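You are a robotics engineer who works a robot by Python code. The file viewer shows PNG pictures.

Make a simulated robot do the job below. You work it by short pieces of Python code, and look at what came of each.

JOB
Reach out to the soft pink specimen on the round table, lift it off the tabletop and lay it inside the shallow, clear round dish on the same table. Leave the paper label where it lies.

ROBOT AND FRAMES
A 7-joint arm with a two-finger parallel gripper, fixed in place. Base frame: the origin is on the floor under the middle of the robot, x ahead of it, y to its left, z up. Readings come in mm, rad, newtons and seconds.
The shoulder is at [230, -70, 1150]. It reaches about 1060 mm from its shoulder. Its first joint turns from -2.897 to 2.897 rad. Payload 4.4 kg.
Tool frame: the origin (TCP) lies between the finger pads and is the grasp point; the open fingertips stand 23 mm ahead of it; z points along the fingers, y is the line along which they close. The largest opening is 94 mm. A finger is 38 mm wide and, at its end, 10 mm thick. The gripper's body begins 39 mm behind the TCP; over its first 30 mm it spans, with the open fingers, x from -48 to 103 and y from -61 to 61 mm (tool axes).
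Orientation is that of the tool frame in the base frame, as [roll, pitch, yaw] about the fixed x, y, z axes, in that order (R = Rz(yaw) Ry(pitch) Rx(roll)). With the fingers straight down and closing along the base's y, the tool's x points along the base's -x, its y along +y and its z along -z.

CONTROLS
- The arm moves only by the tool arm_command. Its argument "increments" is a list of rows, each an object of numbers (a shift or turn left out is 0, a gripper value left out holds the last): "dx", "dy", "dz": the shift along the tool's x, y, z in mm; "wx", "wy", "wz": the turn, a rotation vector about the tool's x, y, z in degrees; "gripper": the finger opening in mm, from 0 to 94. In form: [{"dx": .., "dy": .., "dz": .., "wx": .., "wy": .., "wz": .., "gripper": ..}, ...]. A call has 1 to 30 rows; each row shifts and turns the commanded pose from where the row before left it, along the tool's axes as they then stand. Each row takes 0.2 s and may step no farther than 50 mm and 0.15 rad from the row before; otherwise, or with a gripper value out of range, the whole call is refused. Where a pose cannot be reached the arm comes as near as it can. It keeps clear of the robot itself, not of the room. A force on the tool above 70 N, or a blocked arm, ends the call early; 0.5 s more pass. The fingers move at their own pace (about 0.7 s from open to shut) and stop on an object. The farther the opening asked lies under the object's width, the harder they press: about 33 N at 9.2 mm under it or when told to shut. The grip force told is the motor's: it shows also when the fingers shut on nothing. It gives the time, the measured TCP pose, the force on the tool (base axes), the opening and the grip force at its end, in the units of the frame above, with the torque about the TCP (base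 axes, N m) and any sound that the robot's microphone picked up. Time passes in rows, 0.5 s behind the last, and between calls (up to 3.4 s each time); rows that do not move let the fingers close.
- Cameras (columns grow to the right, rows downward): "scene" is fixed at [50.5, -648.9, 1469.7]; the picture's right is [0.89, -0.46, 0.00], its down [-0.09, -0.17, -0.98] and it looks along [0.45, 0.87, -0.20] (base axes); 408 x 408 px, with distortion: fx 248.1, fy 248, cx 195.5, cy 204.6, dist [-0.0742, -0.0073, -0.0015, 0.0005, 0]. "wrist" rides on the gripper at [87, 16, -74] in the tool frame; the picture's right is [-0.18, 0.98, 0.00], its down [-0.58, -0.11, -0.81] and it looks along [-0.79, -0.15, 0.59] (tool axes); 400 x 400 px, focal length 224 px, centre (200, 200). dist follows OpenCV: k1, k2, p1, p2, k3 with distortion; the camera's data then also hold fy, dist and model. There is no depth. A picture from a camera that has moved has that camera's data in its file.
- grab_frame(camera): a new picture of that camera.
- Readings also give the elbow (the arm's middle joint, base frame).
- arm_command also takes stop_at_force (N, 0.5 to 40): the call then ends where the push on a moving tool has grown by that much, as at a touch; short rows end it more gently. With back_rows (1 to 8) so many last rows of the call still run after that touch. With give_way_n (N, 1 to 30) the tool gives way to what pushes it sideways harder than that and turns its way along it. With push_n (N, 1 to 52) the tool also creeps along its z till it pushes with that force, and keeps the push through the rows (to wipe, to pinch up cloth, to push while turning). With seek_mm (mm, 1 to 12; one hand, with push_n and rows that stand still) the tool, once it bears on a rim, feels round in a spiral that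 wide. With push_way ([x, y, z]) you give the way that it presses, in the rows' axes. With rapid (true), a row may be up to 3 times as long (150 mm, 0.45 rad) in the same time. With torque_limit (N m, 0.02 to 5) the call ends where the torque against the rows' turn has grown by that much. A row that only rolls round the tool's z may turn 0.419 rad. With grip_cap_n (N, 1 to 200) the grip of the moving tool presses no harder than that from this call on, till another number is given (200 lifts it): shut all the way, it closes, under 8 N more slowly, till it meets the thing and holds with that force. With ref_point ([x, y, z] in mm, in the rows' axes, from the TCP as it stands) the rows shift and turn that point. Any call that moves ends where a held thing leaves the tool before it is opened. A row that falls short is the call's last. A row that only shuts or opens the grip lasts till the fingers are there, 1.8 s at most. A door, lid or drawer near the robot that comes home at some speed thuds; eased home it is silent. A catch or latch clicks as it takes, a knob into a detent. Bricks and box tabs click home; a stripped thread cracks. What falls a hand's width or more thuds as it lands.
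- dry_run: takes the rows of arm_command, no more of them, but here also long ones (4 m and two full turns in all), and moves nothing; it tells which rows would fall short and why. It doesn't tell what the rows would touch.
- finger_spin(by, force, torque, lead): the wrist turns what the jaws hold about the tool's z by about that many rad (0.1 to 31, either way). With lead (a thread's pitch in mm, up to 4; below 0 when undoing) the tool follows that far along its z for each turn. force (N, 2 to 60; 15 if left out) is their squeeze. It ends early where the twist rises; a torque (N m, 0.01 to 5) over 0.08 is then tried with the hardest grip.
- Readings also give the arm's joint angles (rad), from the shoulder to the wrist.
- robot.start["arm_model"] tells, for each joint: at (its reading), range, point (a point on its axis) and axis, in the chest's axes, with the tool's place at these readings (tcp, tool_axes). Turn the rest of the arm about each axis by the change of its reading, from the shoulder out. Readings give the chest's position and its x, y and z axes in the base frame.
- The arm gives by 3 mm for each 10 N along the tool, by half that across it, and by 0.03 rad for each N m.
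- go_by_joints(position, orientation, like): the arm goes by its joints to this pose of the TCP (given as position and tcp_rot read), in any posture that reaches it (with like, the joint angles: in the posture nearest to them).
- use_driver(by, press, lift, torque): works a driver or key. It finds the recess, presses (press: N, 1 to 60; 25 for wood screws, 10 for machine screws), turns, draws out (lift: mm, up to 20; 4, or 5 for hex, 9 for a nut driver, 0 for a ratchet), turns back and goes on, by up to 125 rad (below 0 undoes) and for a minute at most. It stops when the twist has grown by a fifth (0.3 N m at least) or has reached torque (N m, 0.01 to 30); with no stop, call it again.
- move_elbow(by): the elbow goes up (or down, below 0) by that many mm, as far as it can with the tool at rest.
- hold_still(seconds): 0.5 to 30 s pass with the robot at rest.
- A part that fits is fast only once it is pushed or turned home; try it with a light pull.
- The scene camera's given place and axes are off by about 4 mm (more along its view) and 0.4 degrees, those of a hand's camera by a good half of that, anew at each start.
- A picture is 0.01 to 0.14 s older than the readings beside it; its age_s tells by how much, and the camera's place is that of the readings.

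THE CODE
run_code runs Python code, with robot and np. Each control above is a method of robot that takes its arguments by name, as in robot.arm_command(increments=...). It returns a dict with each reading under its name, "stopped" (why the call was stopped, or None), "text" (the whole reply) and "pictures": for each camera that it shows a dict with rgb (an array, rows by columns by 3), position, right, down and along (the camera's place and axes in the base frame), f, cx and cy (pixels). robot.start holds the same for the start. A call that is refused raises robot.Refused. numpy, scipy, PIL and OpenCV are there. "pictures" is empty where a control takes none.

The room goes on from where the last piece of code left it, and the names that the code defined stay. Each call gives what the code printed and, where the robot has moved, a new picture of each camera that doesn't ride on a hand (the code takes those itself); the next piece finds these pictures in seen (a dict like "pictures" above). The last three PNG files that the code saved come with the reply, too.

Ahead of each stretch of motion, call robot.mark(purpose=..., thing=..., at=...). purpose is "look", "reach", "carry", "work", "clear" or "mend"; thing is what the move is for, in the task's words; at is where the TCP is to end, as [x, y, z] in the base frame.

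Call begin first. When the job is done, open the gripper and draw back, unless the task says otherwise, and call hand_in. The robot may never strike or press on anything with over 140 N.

Request:
begin()

```text
The code runs in /workdir/runs/start0.
time: 0.0
position: [158.3, 431.1, 1000.2]
tcp_rot: [3.139, -0.001, -3.142]
force: [0.8, -1.2, 0.7]
ft_torque: [0.0, -0.01, 0.0]
gripper_width: 94.1
finger_force: 0.1
joint angles: [-1.393, 0.579, 0.393, 2.119, -0.436, 0.518, 2.112]
elbow: [265.4, 218.9, 1518.8]
chest position: [229.6, 0.1, 1148.5]
chest axes: [[1.0, -0.0002, -0.0008], [0.0002, 1.0, -0.0007], [0.0008, 0.0007, 1.0]]
at 0 s; pictures: scene
```

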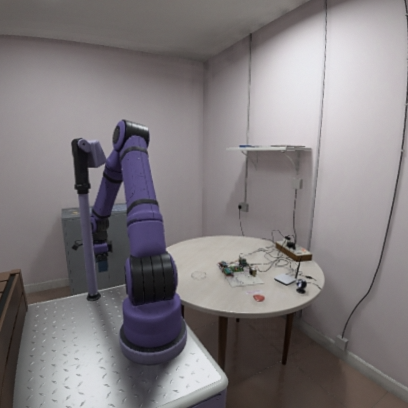

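```python
from PIL import Image
import cv2
print({k:v for k,v in robot.start.items() if k not in ('pictures',)})
s=robot.grab_frame(camera='scene'); w=robot.grab_frame(camera='wrist')
print(s.keys())
S=s['pictures']['scene']; W=w['pictures']['wrist']
print({k:v for k,v in S.items() if k!='rgb'}); print({k:v for k,v in W.items() if k!='rgb'})
Image.fromarray(S['rgb']).crop((160,220,340,340)).resize((1260,840),Image.BICUBIC).save('s.png')
Image.fromarray(W['rgb']).resize((800,800),Image.BICUBIC).save('w.png')
Image.fromarray(S['rgb']).resize((1224,1224),Image.BICUBIC).save('s2.png')
```

```text
{'stopped': None, 'text': 'time: 0.0\nposition: [158.3, 431.1, 1000.2]\ntcp_rot: [3.139, -0.001, -3.142]\nforce: [0.8, -1.2, 0.7]\nft_torque: [0.0, -0.01, 0.0]\ngripper_width: 94.1\nfinger_force: 0.1\njoint angles: [-1.393, 0.579, 0.393, 2.119, -0.436, 0.518, 2.112]\nelbow: [265.4, 218.9, 1518.8]\nchest position: [229.6, 0.1, 1148.5]\nchest axes: [[1.0, -0.0002, -0.0008], [0.0002, 1.0, -0.0007], [0.0008, 0.0007, 1.0]]', 'time': 0.0, 'position': [158.3, 431.1, 1000.2], 'tcp_rot': [3.139, -0.001, -3.142], 'force': [0.8, -1.2, 0.7], 'ft_torque': [0.0, -0.01, 0.0], 'gripper_width': 94.1, 'finger_force': 0.1, 'joint angles': [-1.393, 0.579, 0.393, 2.119, -0.436, 0.518, 2.112], 'elbow': [265.4, 218.9, 1518.8], 'chest position': [229.6, 0.1, 1148.5], 'chest axes': [[1.0, -0.0002, -0.0008], [0.0002, 1.0, -0.0007], [0.0008, 0.0007, 1.0]], 'arm_model': {'at': [-1.39312, 0.57962, 0.39252, 2.11883, -0.43686, 0.51854, 2.11202], 'range': [[-2.86234, 2.86234], [-1.46608, 2.05949], [-2.56563, 2.56563], [0.03491, 2.56563], [-2.86234, 2.86234], [-2.00713, 2.00713], [-3.00197, 3.00197]], 'point': [[-0.8, -70.6, -159.6], [-0.9, -70.8, 0.4], [12.6, 4.6, 117.6], [33.9, 215.1, 369.7], [-1.6, 308.9, 273.7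], [-73.2, 428.9, 29.7], [-73.1, 429.1, -40.3]], 'axis': [[0.0008, 0.0007, -1.0], [-0.9843, 0.1767, -0.0007], [0.0961, 0.5385, 0.8371], [-0.9661, -0.1519, 0.2087], [-0.2546, 0.4268, -0.8678], [-0.8573, -0.5148, -0.0017], [0.0007, 0.0022, -1.0]], 'slides': [False, False, False, False, False, False, False], 'tcp': [-73.0, 429.3, -147.3], 'tool_axes': [[-1.0, 0.0005, -0.0007], [0.0005, 1.0, 0.0022], [0.0007, 0.0022, -1.0]]}}
dict_keys(['stopped', 'text', 'taken', 'pictures'])
{'position': array([  50.5, -648.9, 1469.7]), 'right': array([ 0.8863, -0.463 ,  0.    ]), 'down': array([-0.0908, -0.1739, -0.9806]), 'along': array([ 0.454 ,  0.8691, -0.1962]), 'f': 248.1, 'cx': 195.5, 'cy': 204.6, 'fy': 248.0, 'dist': array([-0.0742, -0.0073, -0.0015,  0.0005,  0.    ]), 'model': 'radial', 'age_s': 0.095}
{'position': array([  72.6,  446.6, 1076. ]), 'right': array([0.1851, 0.9828, 0.0011]), 'down': array([ 0.5806, -0.1102,  0.8067]), 'along': array([ 0.7928, -0.1486, -0.591 ]), 'f': 224.0, 'cx': 200.0, 'cy': 200.0, 'age_s': 0.081}
at 0 s; pictures: s.png, w.png, s2.png
```

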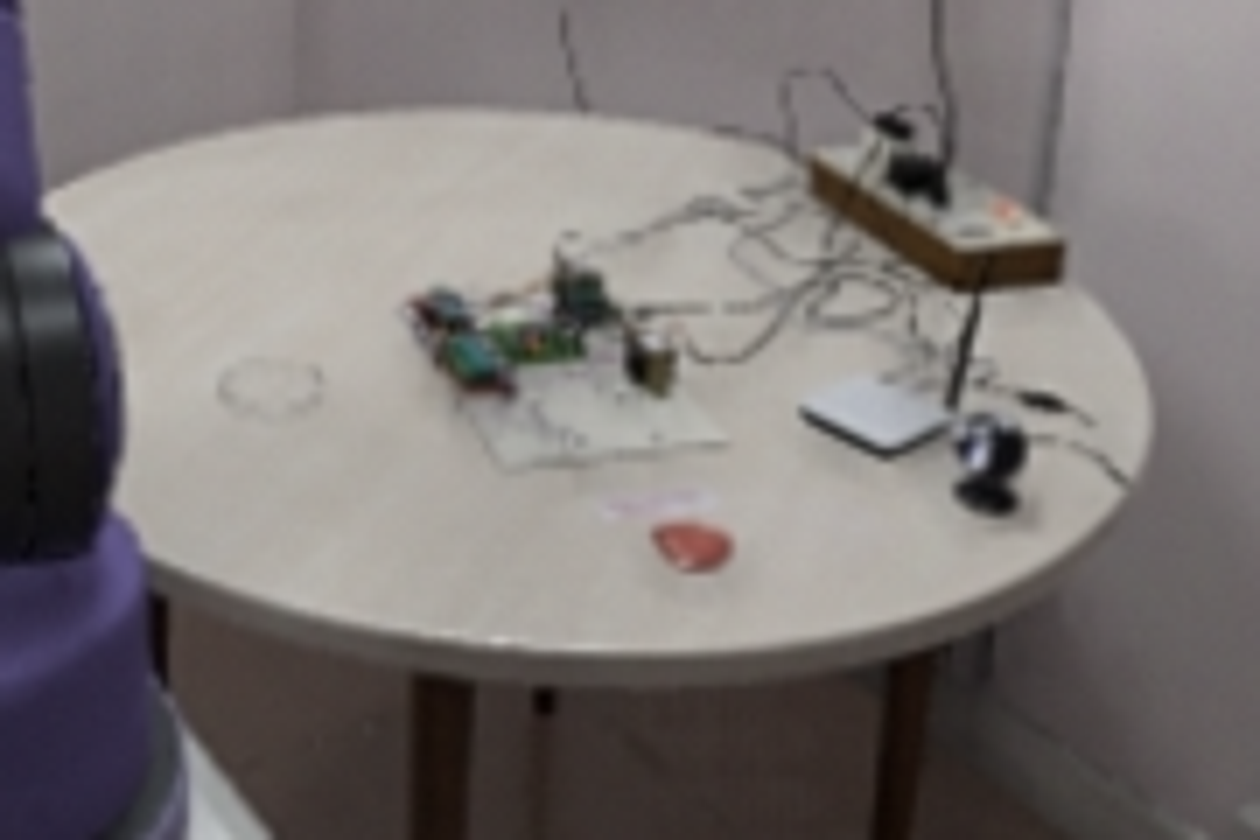

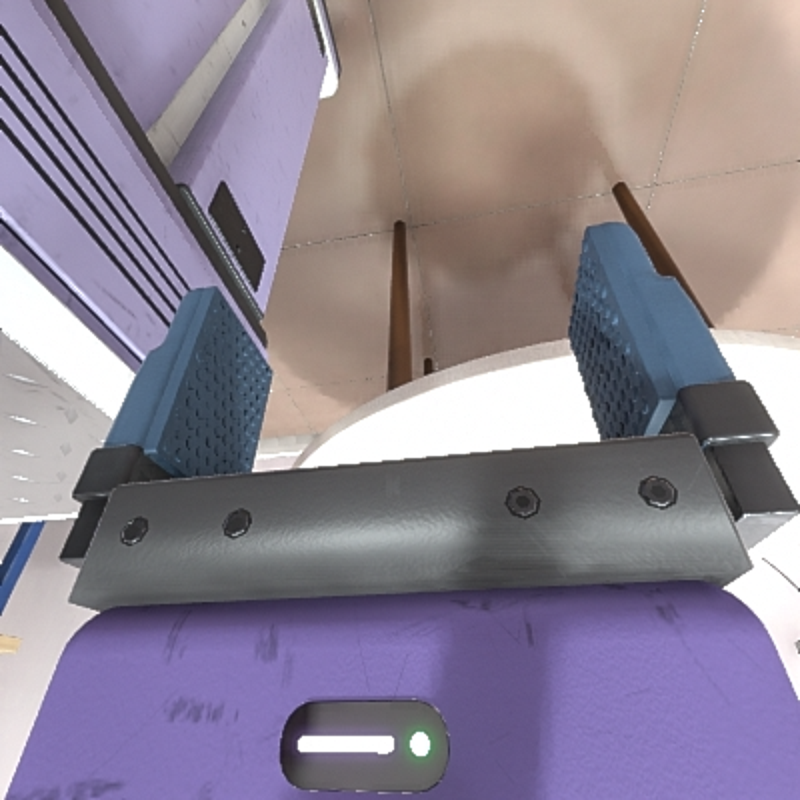

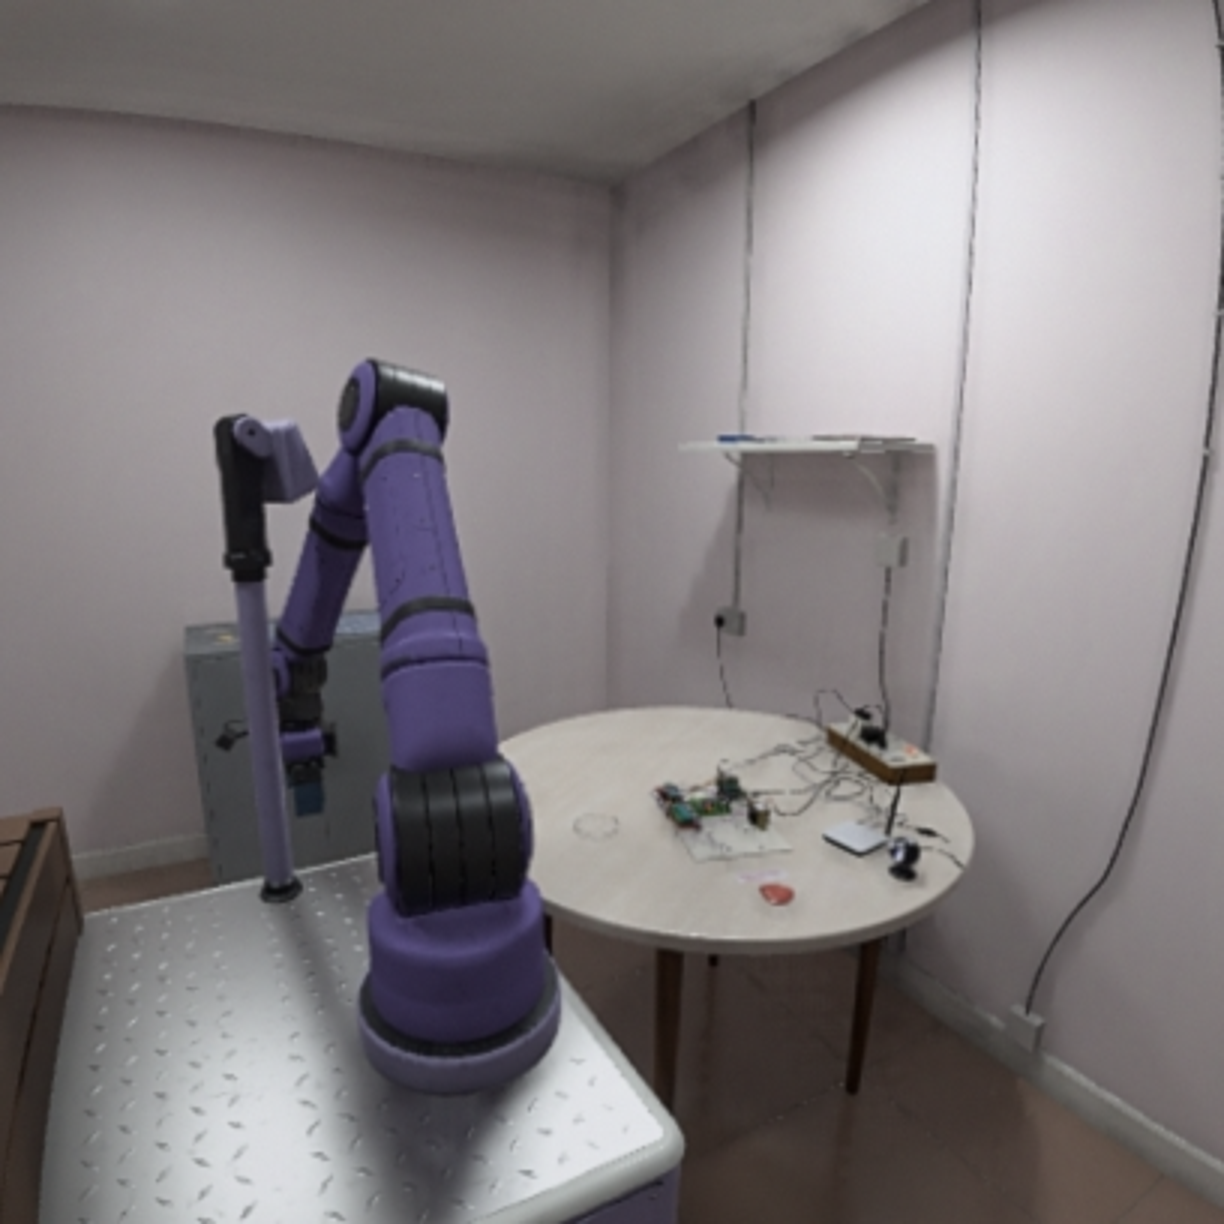

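```python
from scipy.optimize import least_squares
from scipy.spatial.transform import Rotation as Rot
def ray(C,u,v):
    K=np.array([[C['f'],0,C['cx']],[0,C.get('fy',C['f']),C['cy']],[0,0,1]])
    d=np.array(C.get('dist',np.zeros(5)),float)
    x,y=cv2.undistortPoints(np.array([[[u,v]]],float),K,d)[0,0]
    r=x*np.array(C['right'])+y*np.array(C['down'])+np.array(C['along'])
    return r/np.linalg.norm(r)
def onz(C,u,v,z):
    r=ray(C,u,v);p=np.array(C['position']);return p+r*(z-p[2])/r[2]
def proj(C,P):
    P=np.atleast_2d(P)-C['position']
    Q=np.stack([P@C['right'],P@C['down'],P@C['along']],1)
    K=np.array([[C['f'],0,C['cx']],[0,C.get('fy',C['f']),C['cy']],[0,0,1]])
    d=np.array(C.get('dist',np.zeros(5)),float)
    return cv2.projectPoints(Q.astype(float),np.zeros(3),np.zeros(3),K,d)[0][:,0]
def c2s(x,y): return (160+x/7-0.5,220+y/7-0.5)
es=[c2s(*p) for p in [(50,195),(150,152),(300,116),(450,106),(600,113),(1100,305),(1145,370),(1152,420),(1120,495),(1050,560),(950,607),(800,643),(650,653),(500,647),(350,624),(250,598),(160,562)]]
ew=[(x/2-.5,y/2-.5) for x,y in [(305,465),(340,435),(400,402),(450,380),(500,363),(560,348),(730,343),(790,350)]]
for z in (700,720,740,760,780,800):
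    P=np.array([onz(S,*p,z) for p in es])[:,:2]
    r=least_squares(lambda q:np.linalg.norm(P-q[:2],axis=1)-q[2],[1000,500,500])
    Pw=np.array([onz(W,*p,z) for p in ew])[:,:2]
    print(z,r.x.round(),np.std(r.fun).round(1),(np.linalg.norm(Pw-r.x[:2],axis=1)-r.x[2]).round())
    print('   spec',onz(S,*c2s(693,548),z+8).round(),'dish',onz(S,*c2s(271,390),z+8).round(),'label',onz(S,*c2s(660,503),z).round())
Image.fromarray(W['rgb']).crop((130,140,400,260)).resize((1350,600),Image.BICUBIC).save('w.png')
```

```text
700 [1092.  732.  617.] 7.8 [ 67.  46.  23.  13.   4.  -6. -58. -75.]
   spec [915. 262. 708.] dish [749. 650. 708.] label [945. 336. 700.]
720 [1065.  696.  601.] 7.6 [ 44.  30.  15.  10.   5.  -2. -43. -57.]
   spec [892. 238. 728.] dish [730. 616. 728.] label [922. 311. 720.]
740 [1038.  661.  585.] 7.4 [ 23.  17.  10.   9.   7.   4. -28. -38.]
   spec [869. 214. 748.] dish [712. 582. 748.] label [899. 285. 740.]
760 [1011.  625.  569.] 7.2 [  5.   6.   6.   9.  11.  11. -11. -19.]
   spec [846. 190. 768.] dish [694. 547. 768.] label [875. 259. 760.]
780 [984. 589. 553.] 7.0 [-10.  -3.   4.  12.  17.  20.   6.   0.]
   spec [824. 166. 788.] dish [675. 513. 788.] label [852. 234. 780.]
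800 [957. 553. 537.] 6.8 [-22.  -8.   6.  16.  24.  30.  23.  20.]
   spec [801. 142. 808.] dish [657. 479. 808.] label [829. 208. 800.]
at 0 s; pictures: w.png
```

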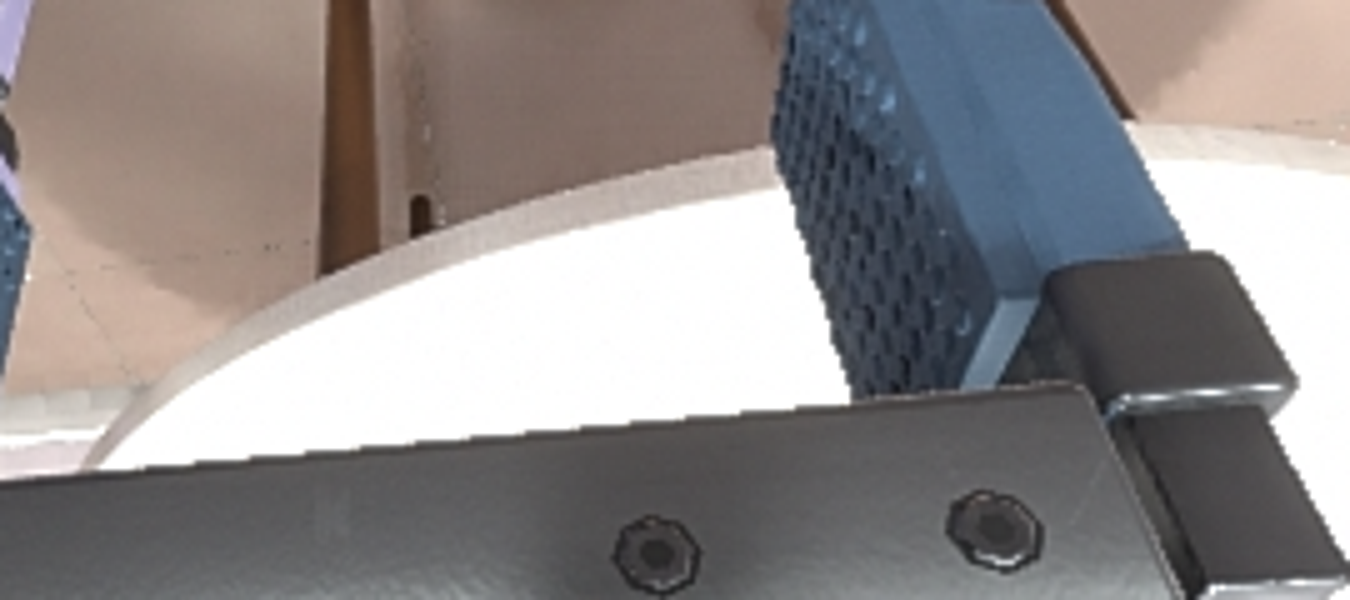

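```python
ew=[(130+x/5-.5,140+y/5-.5) for x,y in [(102,468),(200,380),(330,310),(500,245),(650,212),(770,190),(1150,158),(1340,175)]]
for z in (720,730,740,750,760,770,780):
    P=np.array([onz(S,*p,z) for p in es])[:,:2]
    r=least_squares(lambda q:np.linalg.norm(P-q[:2],axis=1)-q[2],[1000,500,500])
    Pw=np.array([onz(W,*p,z) for p in ew])[:,:2]
    r2=least_squares(lambda q:np.linalg.norm(Pw-q[:2],axis=1)-q[2],[1000,500,500])
    print(z,r.x.round(),r2.x.round(),(np.linalg.norm(Pw-r.x[:2],axis=1)-r.x[2]).round())
print(r.fun.round())
z=750
for n,pts in dict(spec=[(653,535),(734,548),(680,521),(700,572)],dish=[(219,390),(324,385),(270,358),(272,420)],label=[(600,503),(708,488),(720,505),(608,522)]).items():
    print(n,[onz(S,*c2s(*p),z+5).round().tolist() for p in pts])
Image.fromarray(S['rgb']).crop((238,280,278,310)).resize((1200,900),Image.BICUBIC).save('s.png')
```

```text
720 [1065.  696.  601.] [1085.  606.  591.] [ 49.  34.  20.   6. -10. -20. -42. -57.]
730 [1052.  679.  593.] [1057.  602.  574.] [ 38.  27.  16.   5.  -8. -16. -35. -47.]
740 [1038.  661.  585.] [1029.  597.  558.] [ 27.  21.  13.   5.  -6. -12. -27. -38.]
750 [1025.  643.  577.] [1000.  593.  541.] [ 17.  15.  11.   6.  -4.  -8. -19. -28.]
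760 [1011.  625.  569.] [972. 588. 525.] [  8.  10.   9.   7.  -1.  -4. -11. -19.]
770 [998. 607. 561.] [943. 584. 508.] [-1.  6.  7.  8.  3.  1. -3. -9.]
780 [984. 589. 553.] [915. 579. 491.] [-8.  2.  6. 10.  7.  6.  5.  1.]
[-14. -11.   7.  11.  10. -10.  -5.  -5.  -4.   1.   4.   5.   4.   4.
   3.   2.  -2.]
spec [[847.0, 233.0, 755.0], [888.0, 191.0, 755.0], [877.0, 238.0, 755.0], [845.0, 179.0, 755.0]]
dish [[666.0, 590.0, 755.0], [751.0, 556.0, 755.0], [734.0, 624.0, 755.0], [681.0, 522.0, 755.0]]
label [[841.0, 288.0, 755.0], [928.0, 265.0, 755.0], [919.0, 241.0, 755.0], [829.0, 264.0, 755.0]]
at 0 s; pictures: s.png
```

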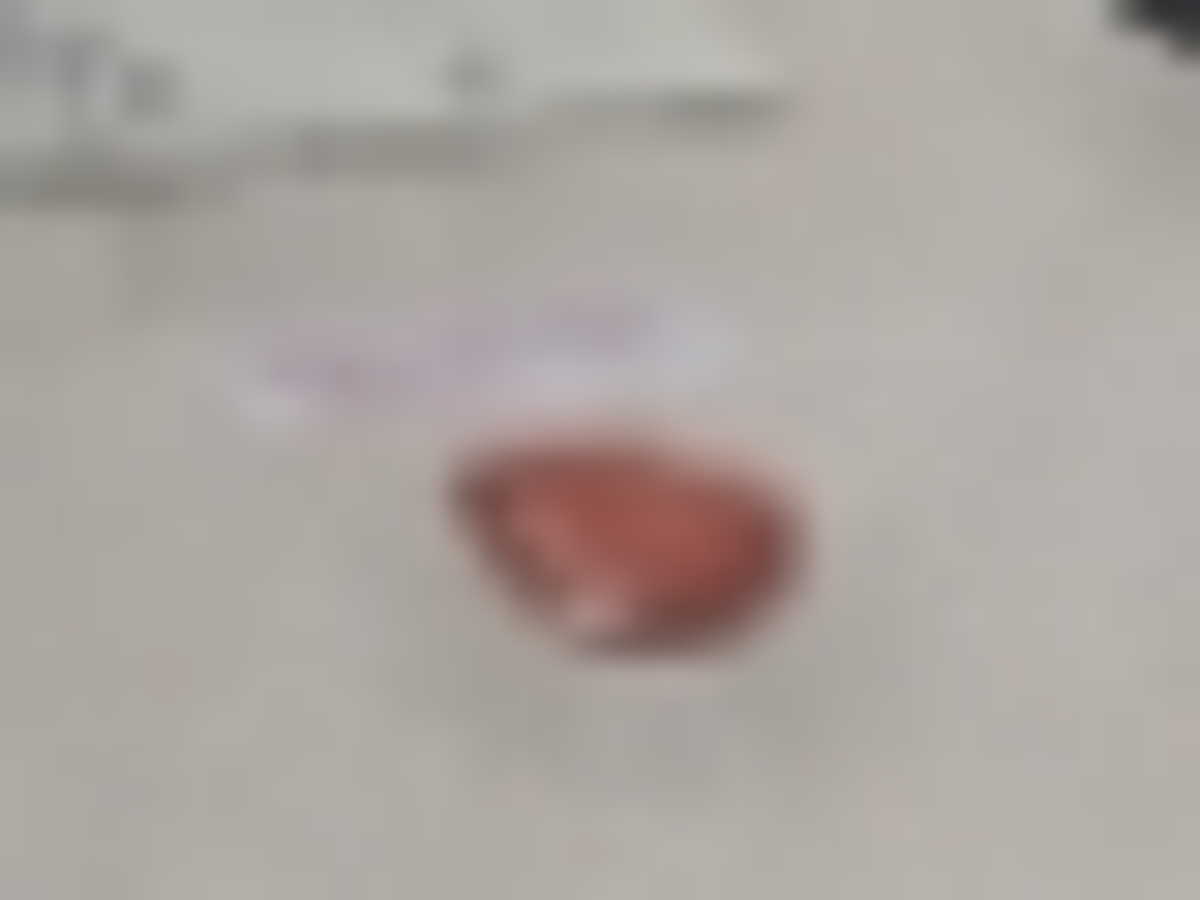

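```python
def topview(C,x0,x1,y0,y1,z,sc=4,grid=50):
    xs=np.arange(x0,x1,1/sc); ys=np.arange(y1,y0,-1/sc)
    X,Y=np.meshgrid(xs,ys)
    P=np.stack([X.ravel(),Y.ravel(),np.full(X.size,z)],1)-C['position']
    a=P@C['along']; x=(P@C['right'])/a; y=(P@C['down'])/a
    k1,k2,p1,p2,k3=C.get('dist',np.zeros(5)); r2=x*x+y*y; k=1+k1*r2+k2*r2**2+k3*r2**3
    xd=x*k+2*p1*x*y+p2*(r2+2*x*x); yd=y*k+p1*(r2+2*y*y)+2*p2*x*y
    u=(C['f']*xd+C['cx']).reshape(X.shape).astype('f4'); v=(C.get('fy',C['f'])*yd+C['cy']).reshape(X.shape).astype('f4')
    im=cv2.remap(C['rgb'],u,v,cv2.INTER_CUBIC)
    ov=im.copy()
    for gx in np.arange(np.ceil(x0/grid)*grid,x1,grid):
        c=int((gx-x0)*sc); cv2.line(ov,(c,0),(c,im.shape[0]),(0,120,255),1); cv2.putText(ov,str(int(gx)),(c+2,14),0,0.5,(0,0,255),2)
    for gy in np.arange(np.ceil(y0/grid)*grid,y1,grid):
        c=int((y1-gy)*sc); cv2.line(ov,(0,c),(im.shape[1],c),(0,120,255),1); cv2.putText(ov,str(int(gy)),(2,c-2),0,0.5,(0,0,255),2)
    return cv2.addWeighted(im,.55,ov,.45,0)
fr=[robot.grab_frame(camera='scene')['pictures']['scene']['rgb'].astype(float) for i in range(6)]
S0=dict(S); S0['rgb']=np.mean(fr,0).astype('u1')
Image.fromarray(topview(S0,550,1250,0,700,765,1.6)).save('t.png')
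Image.fromarray(topview(S0,760,940,110,290,768,5,20)).save('t2.png')
print(onz(S,94,297,989))
```

```text
[ 89.71804724 189.14814568 989.        ]
at 0 s; pictures: t.png, t2.png
```

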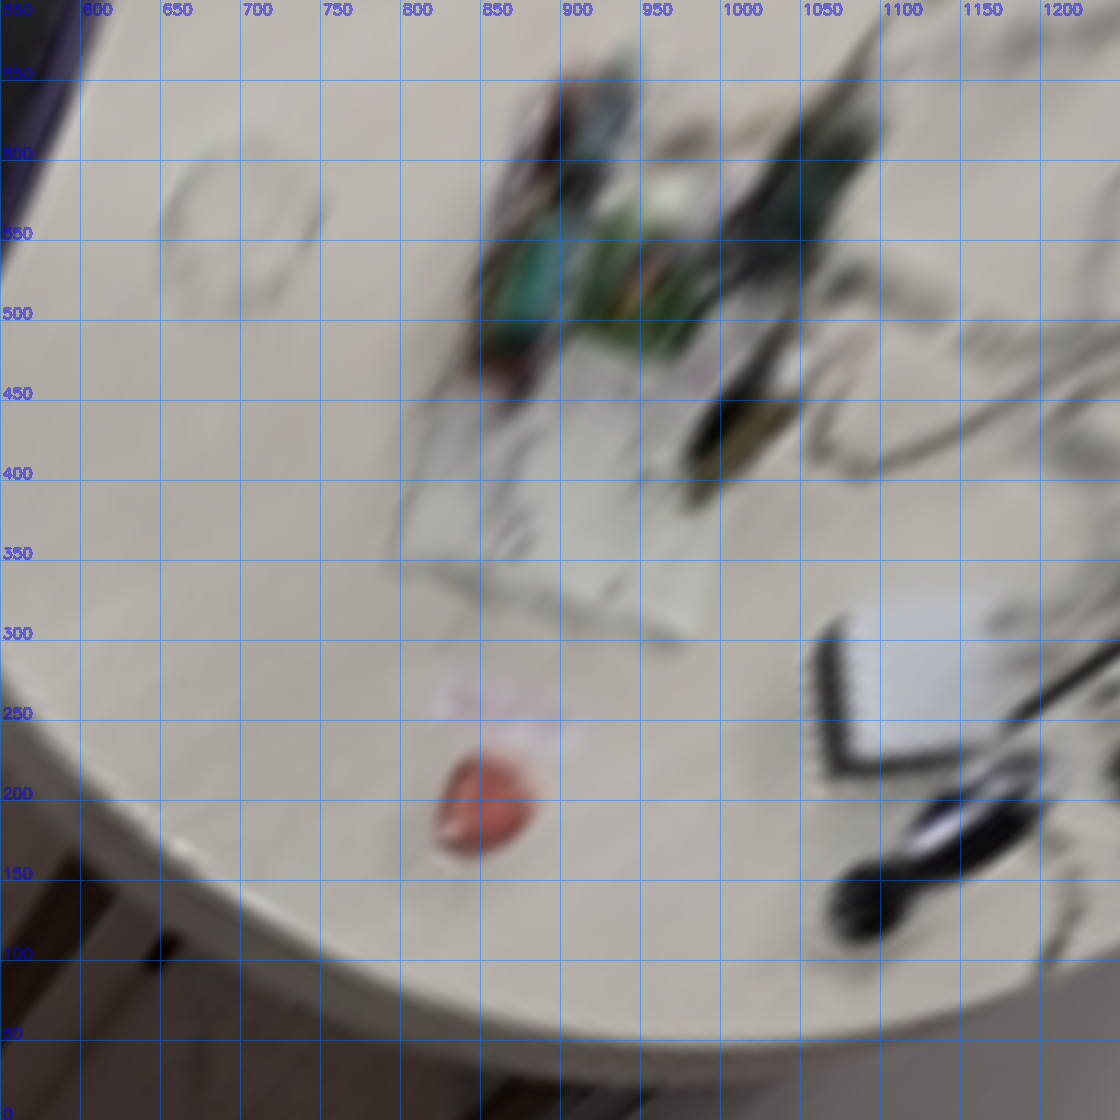

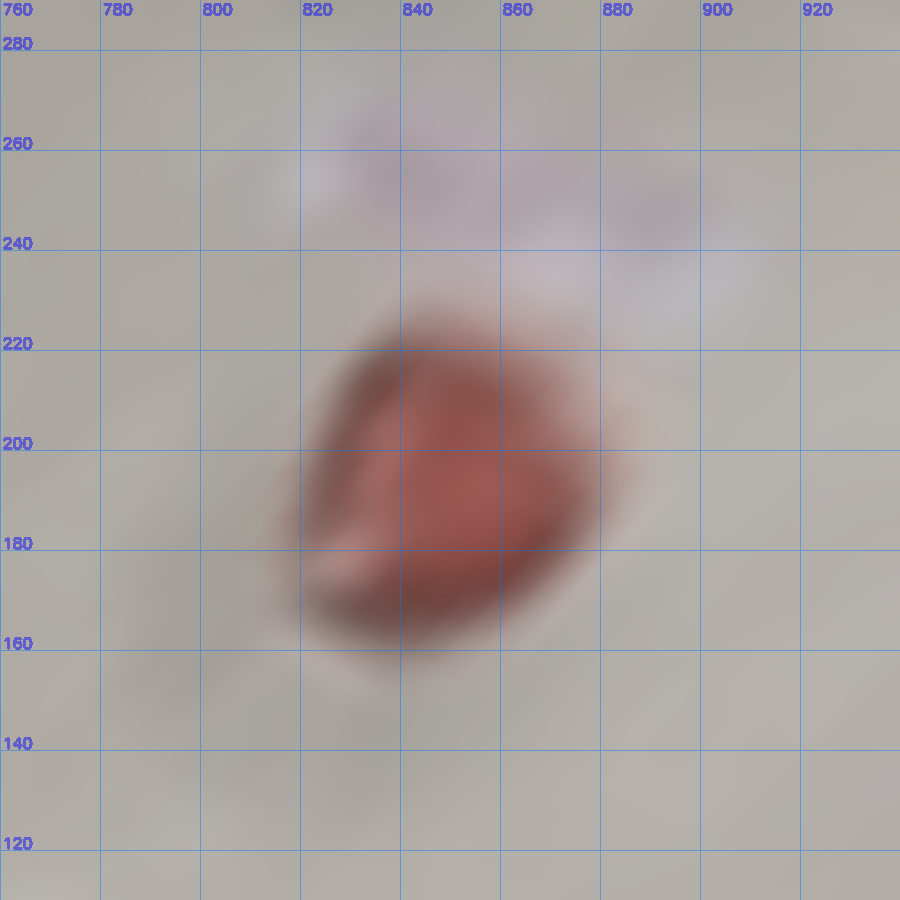

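```python
state=dict(p=np.array(robot.start['position']),R=Rot.from_euler('xyz',robot.start['tcp_rot']))
def Rdown(yaw_deg): return Rot.from_euler('z',yaw_deg,degrees=True)*Rot.from_matrix(np.diag([-1.,1,-1]))
def plan(p1,R1,n,via=None,g=None,g0=None):
    p0,R0=state['p'],state['R']; p1=np.array(p1,float)
    ctrl=[p0]+[np.array(v,float) for v in (via or [])]+[p1]
    from math import comb
    rv=(R0.inv()*R1).as_rotvec(); rows=[]; pp,Rp=p0,R0
    for i in range(1,n+1):
        t=i/n; s=0.5-0.5*np.cos(np.pi*t); m=len(ctrl)-1
        p=sum(comb(m,k)*s**k*(1-s)**(m-k)*c for k,c in enumerate(ctrl)); R=R0*Rot.from_rotvec(rv*s)
        d=Rp.inv().apply(p-pp); w=np.degrees((Rp.inv()*R).as_rotvec())
        row=dict(dx=d[0],dy=d[1],dz=d[2],wx=w[0],wy=w[1],wz=w[2]); row={k:float(v) for k,v in row.items()}
        if g is not None: row['gripper']=float(g)
        rows.append(row); pp,Rp=p,R
    return rows
def run(rows,**kw):
    r=robot.arm_command(increments=rows,**kw)
    state['p']=np.array(r['position']); state['R']=Rot.from_euler('xyz',r['tcp_rot'])
    print(r['text']); print('stopped',r['stopped']); return r
def wrist(name='w.png'):
    C=robot.grab_frame(camera='wrist')['pictures']['wrist']
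    Image.fromarray(C['rgb']).resize((1000,1000),Image.BICUBIC).save(name); return C
rows=plan([750,226,925],Rdown(0),22)
print(robot.dry_run(increments=rows)['text'])
```

```text
every row is in reach
at 0 s; pictures: scene
```

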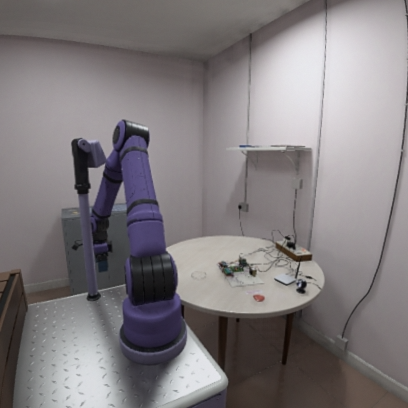

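```python
print([onz(S,*p,989).round() for p in [(30,304),(124,285),(227,378),(186,325)]])
rows=plan([750,226,925],Rdown(0),23,via=[[470,370,990]])
robot.mark(purpose='reach',thing='soft pink specimen',at=[750,226,925])
r=run(rows)
W1=wrist()
```

```text
[array([-115.,  230.,  989.]), array([203., 228., 989.]), array([ 316., -292.,  989.]), array([314., -85., 989.])]
time: 5.5
position: [749.6, 224.2, 928.5]
tcp_rot: [3.141, -0.002, -3.142]
force: [0.6, -0.3, -0.3]
ft_torque: [0.02, 0.0, 0.0]
gripper_width: 94.1
finger_force: 0.1
joint angles: [-0.22, 0.833, 0.396, 1.852, -0.557, 0.569, 0.976]
elbow: [588.3, 27.8, 1432.5]
joints allow a turn about the tool's z of: [3.316, -4.363]
chest position: [231.7, -0.4, 1149.6]
chest axes: [[1.0, 0.0, -0.0014], [0.0, 1.0, -0.0002], [0.0014, 0.0002, 1.0]]
stopped None
at 6 s; pictures: scene, w.png
```

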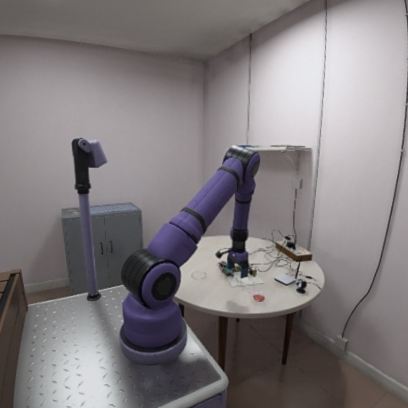

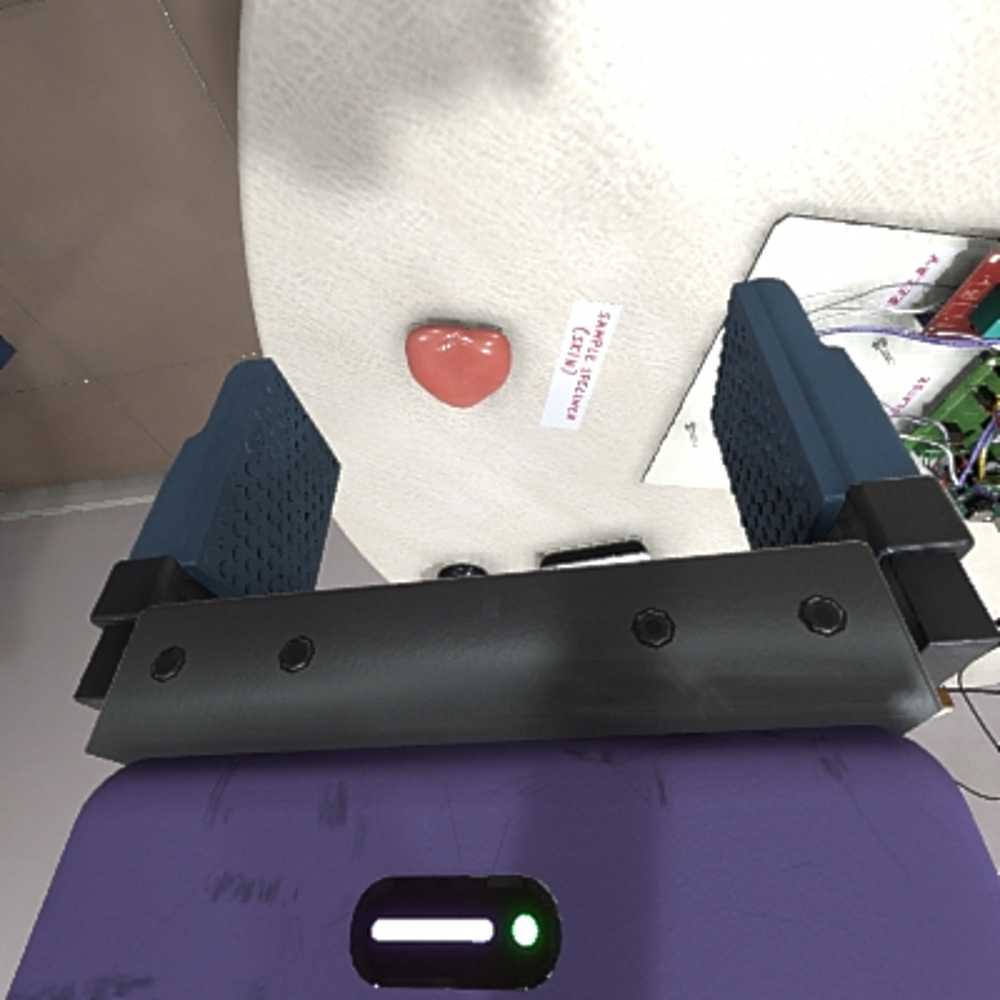

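```python
def tri(obs):
    A=np.zeros((3,3));b=np.zeros(3)
    for C,u,v in obs:
        r=ray(C,u,v);M=np.eye(3)-np.outer(r,r);A+=M;b+=M@C['position']
    P=np.linalg.solve(A,b)
    return P.round(1),[(proj(C,P)[0]-[u,v]).round(1).tolist() for C,u,v in obs]
def w2(x,y): return (x/2.5-.5,y/2.5-.5)
print('spec',tri([(S,*c2s(694,545)),(W1,*w2(459,363))]))
print('label',tri([(S,*c2s(660,503)),(W1,*w2(579,368))]))
print('board c1',tri([(S,*c2s(505,470)),(W1,*w2(783,214))]))
print('board c2',tri([(S,*c2s(730,440)),(W1,*w2(641,483))]))
Image.fromarray(topview(W1,770,950,110,290,765,5,20)).save('t.png')
Image.fromarray(W1['rgb']).crop((150,110,260,180)).resize((1320,840),Image.BICUBIC).save('w.png')
e1=[w2(*p) for p in [(243,5),(239,100),(240,200),(248,290),(260,350),(340,522),(390,580)]]
for z in (740,750,760,770,780):
    P=np.array([onz(W1,*p,z) for p in e1]+[onz(W,*p,z) for p in ew])[:,:2]
    r2=least_squares(lambda q:np.linalg.norm(P-q[:2],axis=1)-q[2],[1000,500,500]); print(z,r2.x.round(),r2.fun.round())
```

```text
spec (array([843.8, 184.7, 775.4]), [[0.2, -0.2], [-0.0, -1.4]])
label (array([862.6, 244.6, 771.9]), [[0.1, -0.1], [0.0, -0.6]])
board c1 (array([789.1, 332.1, 777.5]), [[1.0, -0.3], [3.0, -6.6]])
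board c2 (array([958.6, 276.2, 781.6]), [[-0.1, 0.2], [0.1, 0.8]])
740 [1030.  594.  560.] [ 2.  2.  2.  2.  2. -2. -1. -4. -1. -0.  2. -2. -3.  1.  2.]
750 [1011.  596.  552.] [-2. -2. -1.  1.  1. -0.  1. -2.  1.  2.  4. -1. -2.  0. -1.]
760 [992. 598. 544.] [-6. -5. -3. -1.  1.  1.  4.  0.  4.  4.  5.  0. -1. -1. -3.]
770 [973. 600. 536.] [-10.  -8.  -5.  -2.   0.   3.   6.   2.   6.   6.   7.   2.   0.  -2.
  -6.]
780 [953. 601. 528.] [-13. -11.  -7.  -3.  -0.   5.   9.   4.   8.   8.   8.   3.   1.  -3.
  -8.]
at 6 s; pictures: t.png, w.png
```

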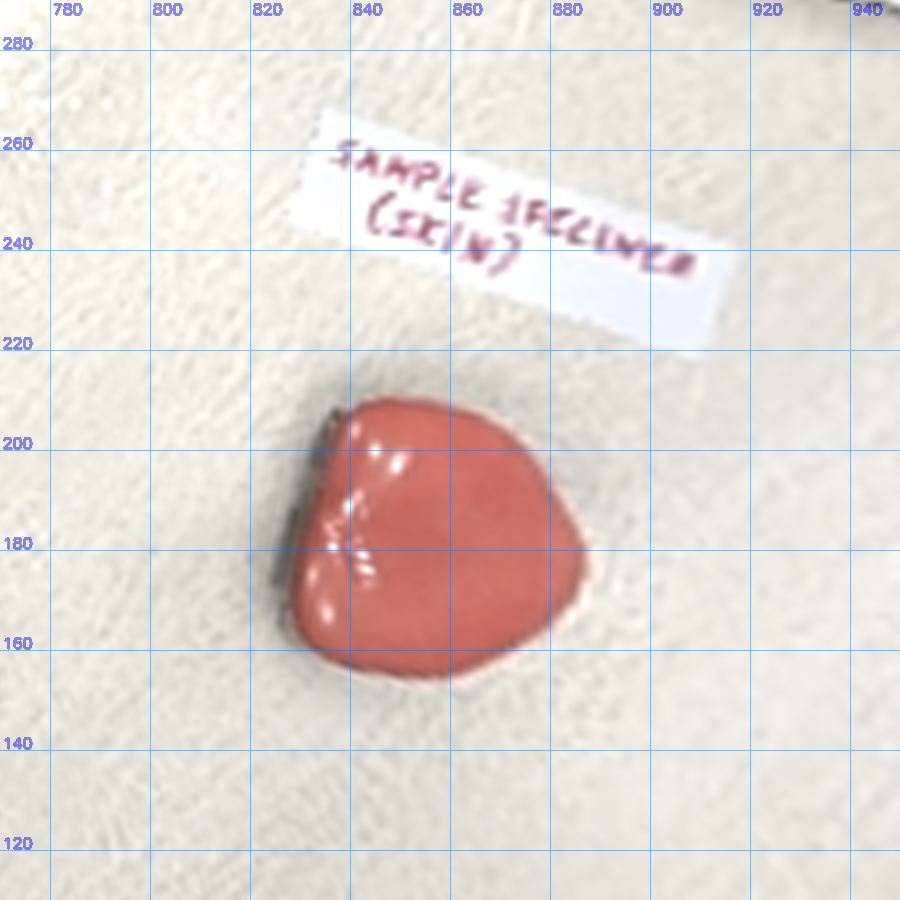

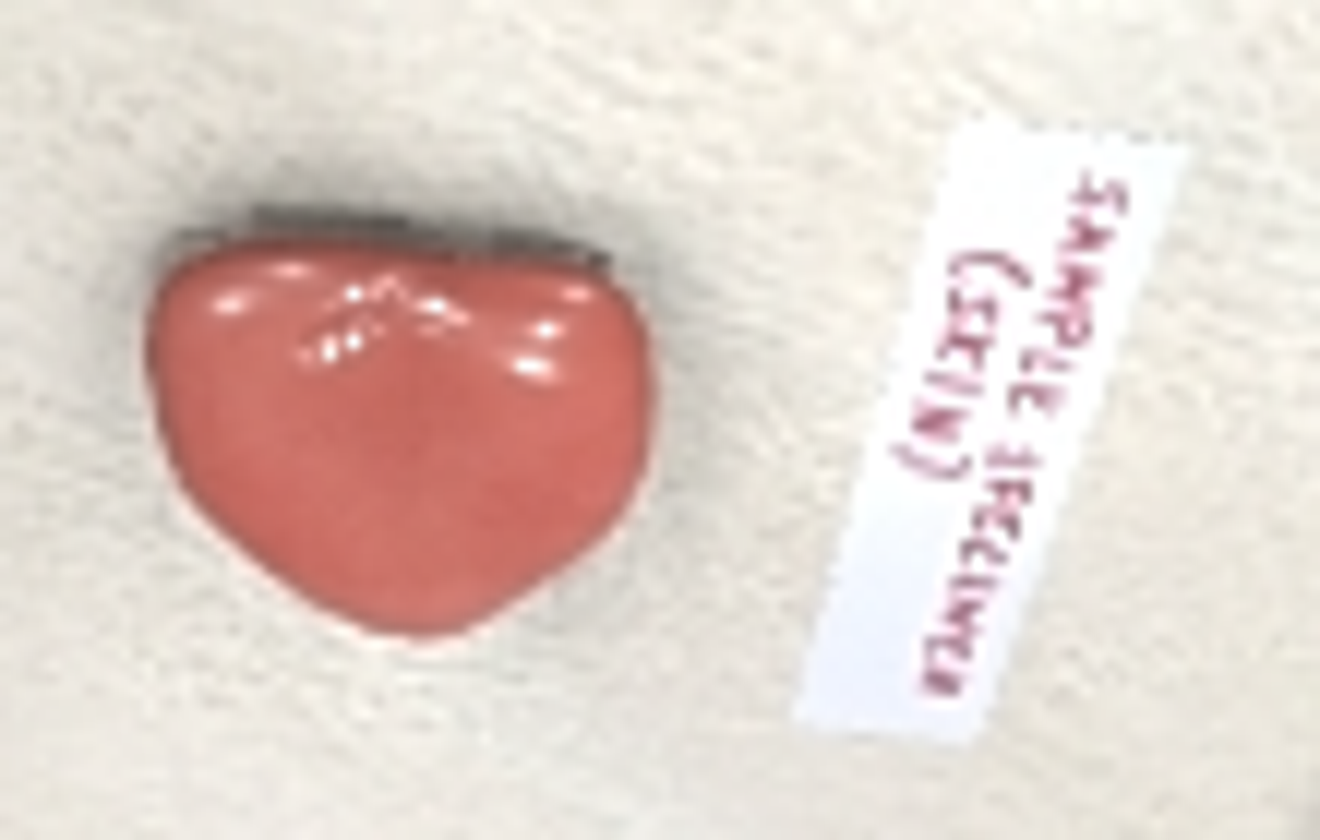

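```python
def outline(C,z,thr=0.5):
    im=cv2.resize(C['rgb'],None,fx=4,fy=4,interpolation=cv2.INTER_CUBIC).astype(float)
    red=(im[...,0]-im[...,1])/(im[...,0]+10)
    m=((red>0.25)&(im[...,0]>im[...,2]+25)).astype('u1')
    cs,_=cv2.findContours(m,cv2.RETR_EXTERNAL,cv2.CHAIN_APPROX_NONE)
    c=max(cs,key=cv2.contourArea)[:,0]
    return np.array([onz(C,(u+.5)/4-.5,(v+.5)/4-.5,z) for u,v in c[::3]])
O=outline(W1,772)
for a in range(0,180,10):
    d=np.array([np.cos(np.radians(a)),np.sin(np.radians(a)),0]); q=O@d; print(a,(q.max()-q.min()).round(1))
print(O.min(0),O.max(0))
fr=[robot.grab_frame(camera='scene')['pictures']['scene']['rgb'].astype(float) for i in range(8)]
a=np.mean(fr,0)[264:288,184:214]
a=np.clip((a-a.min())/(a.max()-a.min()),0,1)*255
Image.fromarray(a.astype('u1')).resize((1200,960),Image.BICUBIC).save('s.png')
```

```text
0 56.4
10 57.2
20 57.0
30 56.2
40 56.5
50 56.2
60 55.1
70 54.3
80 53.4
90 54.1
100 55.0
110 55.1
120 55.4
130 56.3
140 56.4
150 55.8
160 54.3
170 54.8
[823.44938056 157.11907947 772.        ] [879.81276287 211.24552175 772.        ]
at 6 s; pictures: s.png
```

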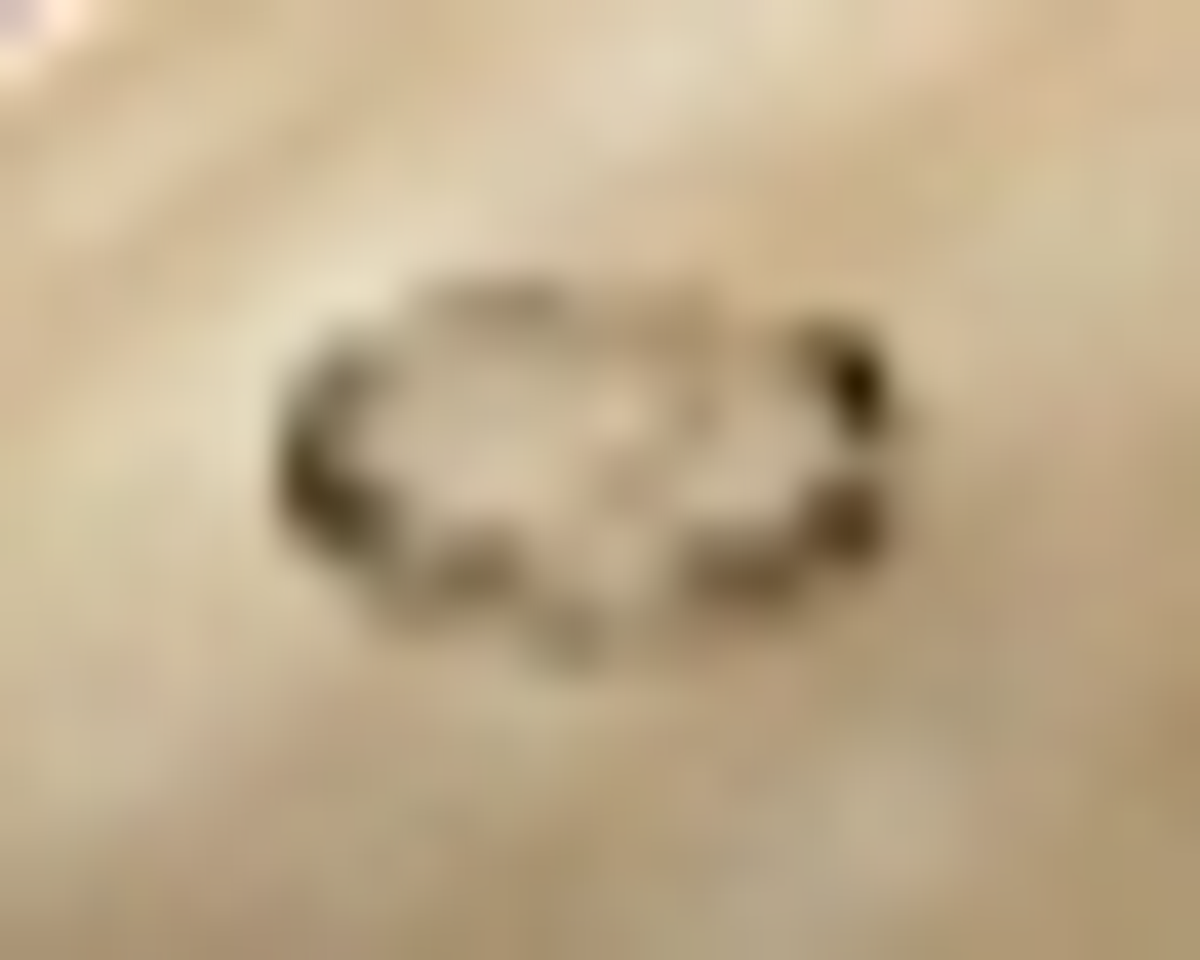

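```python
rows=plan([848,184,848],Rdown(76),15,via=[[835,190,905]],g=76)
print(robot.dry_run(increments=rows)['text'])
robot.mark(purpose='reach',thing='soft pink specimen',at=[848,184,848])
r=run(rows)
W2=wrist()
Image.fromarray(topview(W2,770,950,110,290,765,5,20)).save('t.png')
```

```text
every row is in reach
time: 9.1
position: [847.4, 183.9, 846.9]
tcp_rot: [-3.141, -0.005, -1.813]
force: [0.4, 0.1, 0.4]
ft_torque: [0.01, 0.02, 0.0]
gripper_width: 76.2
finger_force: 0.0
joint angles: [0.031, 1.145, 0.642, 1.587, -0.941, 0.749, -0.271]
elbow: [670.7, -56.6, 1311.0]
joints allow a turn about the tool's z of: [4.712, -2.793]
chest position: [231.9, -0.6, 1149.5]
chest axes: [[1.0, 0.0, -0.0016], [0.0, 1.0, 0.0], [0.0016, 0.0, 1.0]]
stopped None
at 9 s; pictures: scene, w.png, t.png
```

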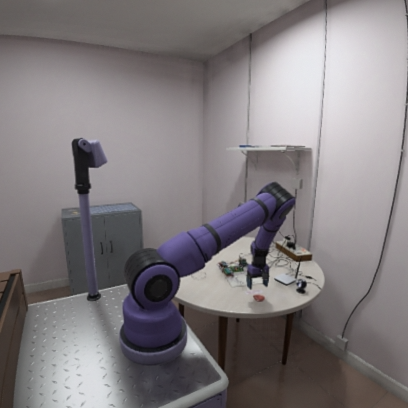

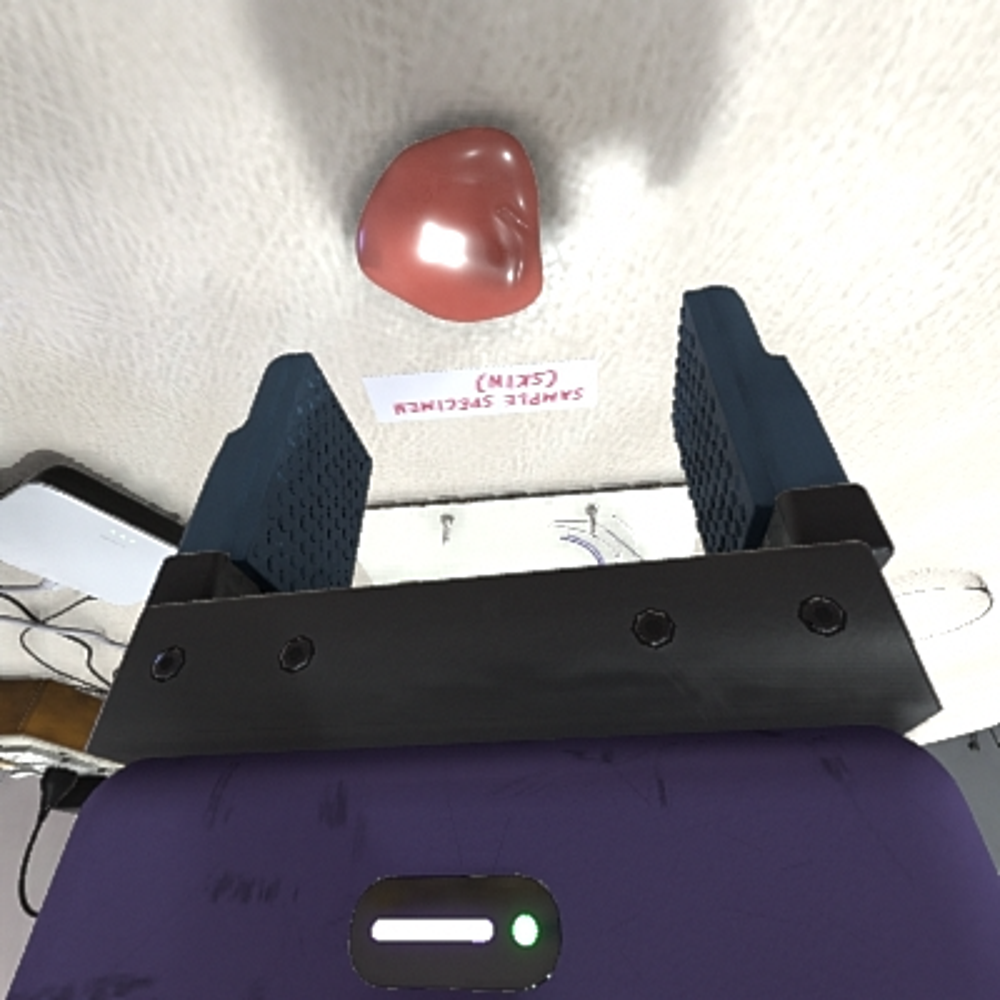

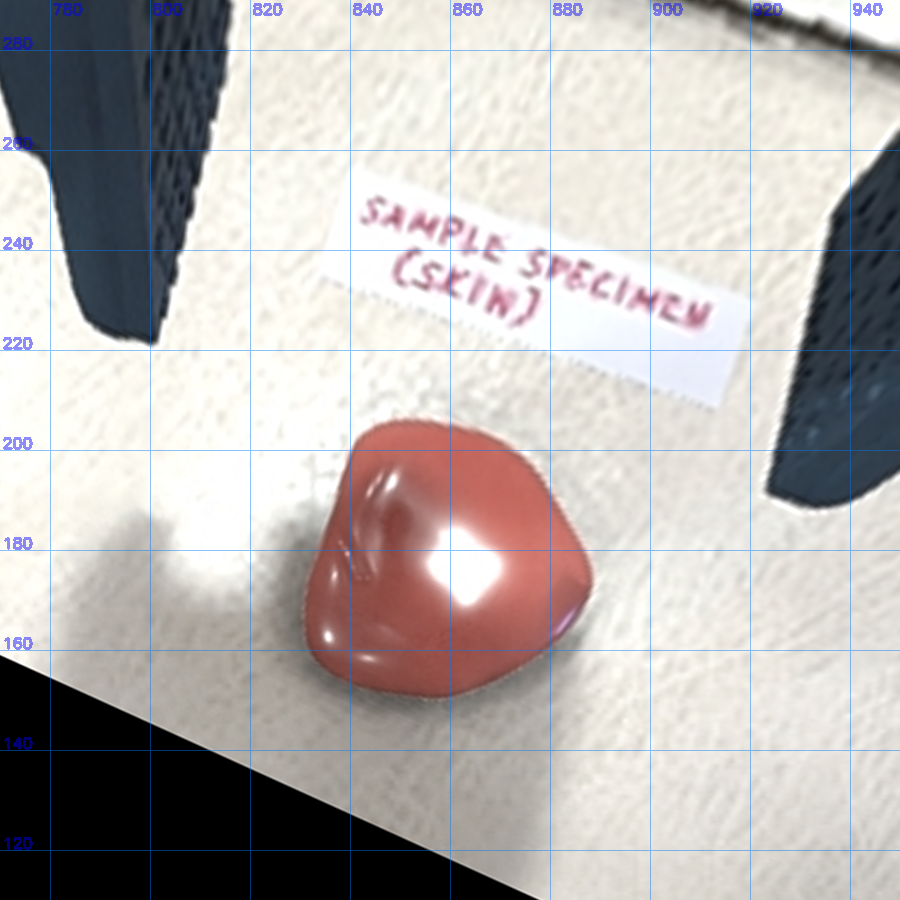

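```python
def tv2px(C,x,y,z=765): return proj(C,[770+x/5,290-y/5,z])[0]
pairs=[((322,108),(355,170)),((738,255),(752,300)),((703,360),(718,408)),((287,220),(320,277)),((345,153),(374,210)),((378,215),(402,268)),((514,255),(534,305))]
obs=[]
for a,b in pairs:
    o=[(W1,*tv2px(W1,*a)),(W2,*tv2px(W2,*b))]; obs.append(o); print(tri(o))
for z in (750,755,760,765):
    O1=outline(W1,z);O2=outline(W2,z); print(z,O1.min(0).round(1),O1.max(0).round(1),O2.min(0).round(1),O2.max(0).round(1))
im=cv2.resize(W2['rgb'],None,fx=5,fy=5,interpolation=cv2.INTER_CUBIC)
for sx in (-19,19):
    for sy in (-38.1,38.1,-48.1,48.1):
        P=state['p']+state['R'].apply([sx,sy,23]); u,v=proj(W2,P)[0]; cv2.circle(im,(int((u+.5)*5),int((v+.5)*5)),4,(255,0,0),-1)
Image.fromarray(im[500:1300,300:1800]).save('w.png')
print(state['R'].inv().apply(W2['position']-state['p']))
Image.fromarray(W2['rgb']).crop((340,215,400,270)).resize((960,880),Image.BICUBIC).save('d.png')
```

```text
(array([844. , 269.8, 751. ]), [[-0.2, -0.3], [-0.2, 0.3]])
(array([928.2, 238.8, 754.4]), [[-0.1, -0.2], [-0.2, 0.4]])
(array([922. , 216.7, 753.2]), [[-0.2, -0.4], [-0.3, 0.6]])
(array([836.3, 246.1, 751.5]), [[-0.2, -0.3], [-0.2, 0.4]])
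(array([847.9, 260.2, 752.1]), [[-0.2, -0.3], [-0.2, 0.4]])
(array([853.9, 247. , 753.1]), [[-0.3, -0.4], [-0.3, 0.6]])
(array([882.2, 238.7, 753.4]), [[-0.2, -0.4], [-0.3, 0.5]])
750 [838.6 149.2 750. ] [900.4 208.5 750. ] [832.7 154.9 750. ] [895.4 215.5 750. ]
755 [835.2 151.  755. ] [895.7 209.1 755. ] [832.1 153.4 755. ] [892.9 212.3 755. ]
760 [831.7 152.8 760. ] [891.  209.7 760. ] [831.5 152.  760. ] [890.5 209.1 760. ]
765 [828.3 154.6 765. ] [886.4 210.4 765. ] [830.8 150.5 765. ] [888.  205.8 765. ]
[ 85.43399591  16.53880617 -74.58357885]
at 9 s; pictures: w.png, d.png
```

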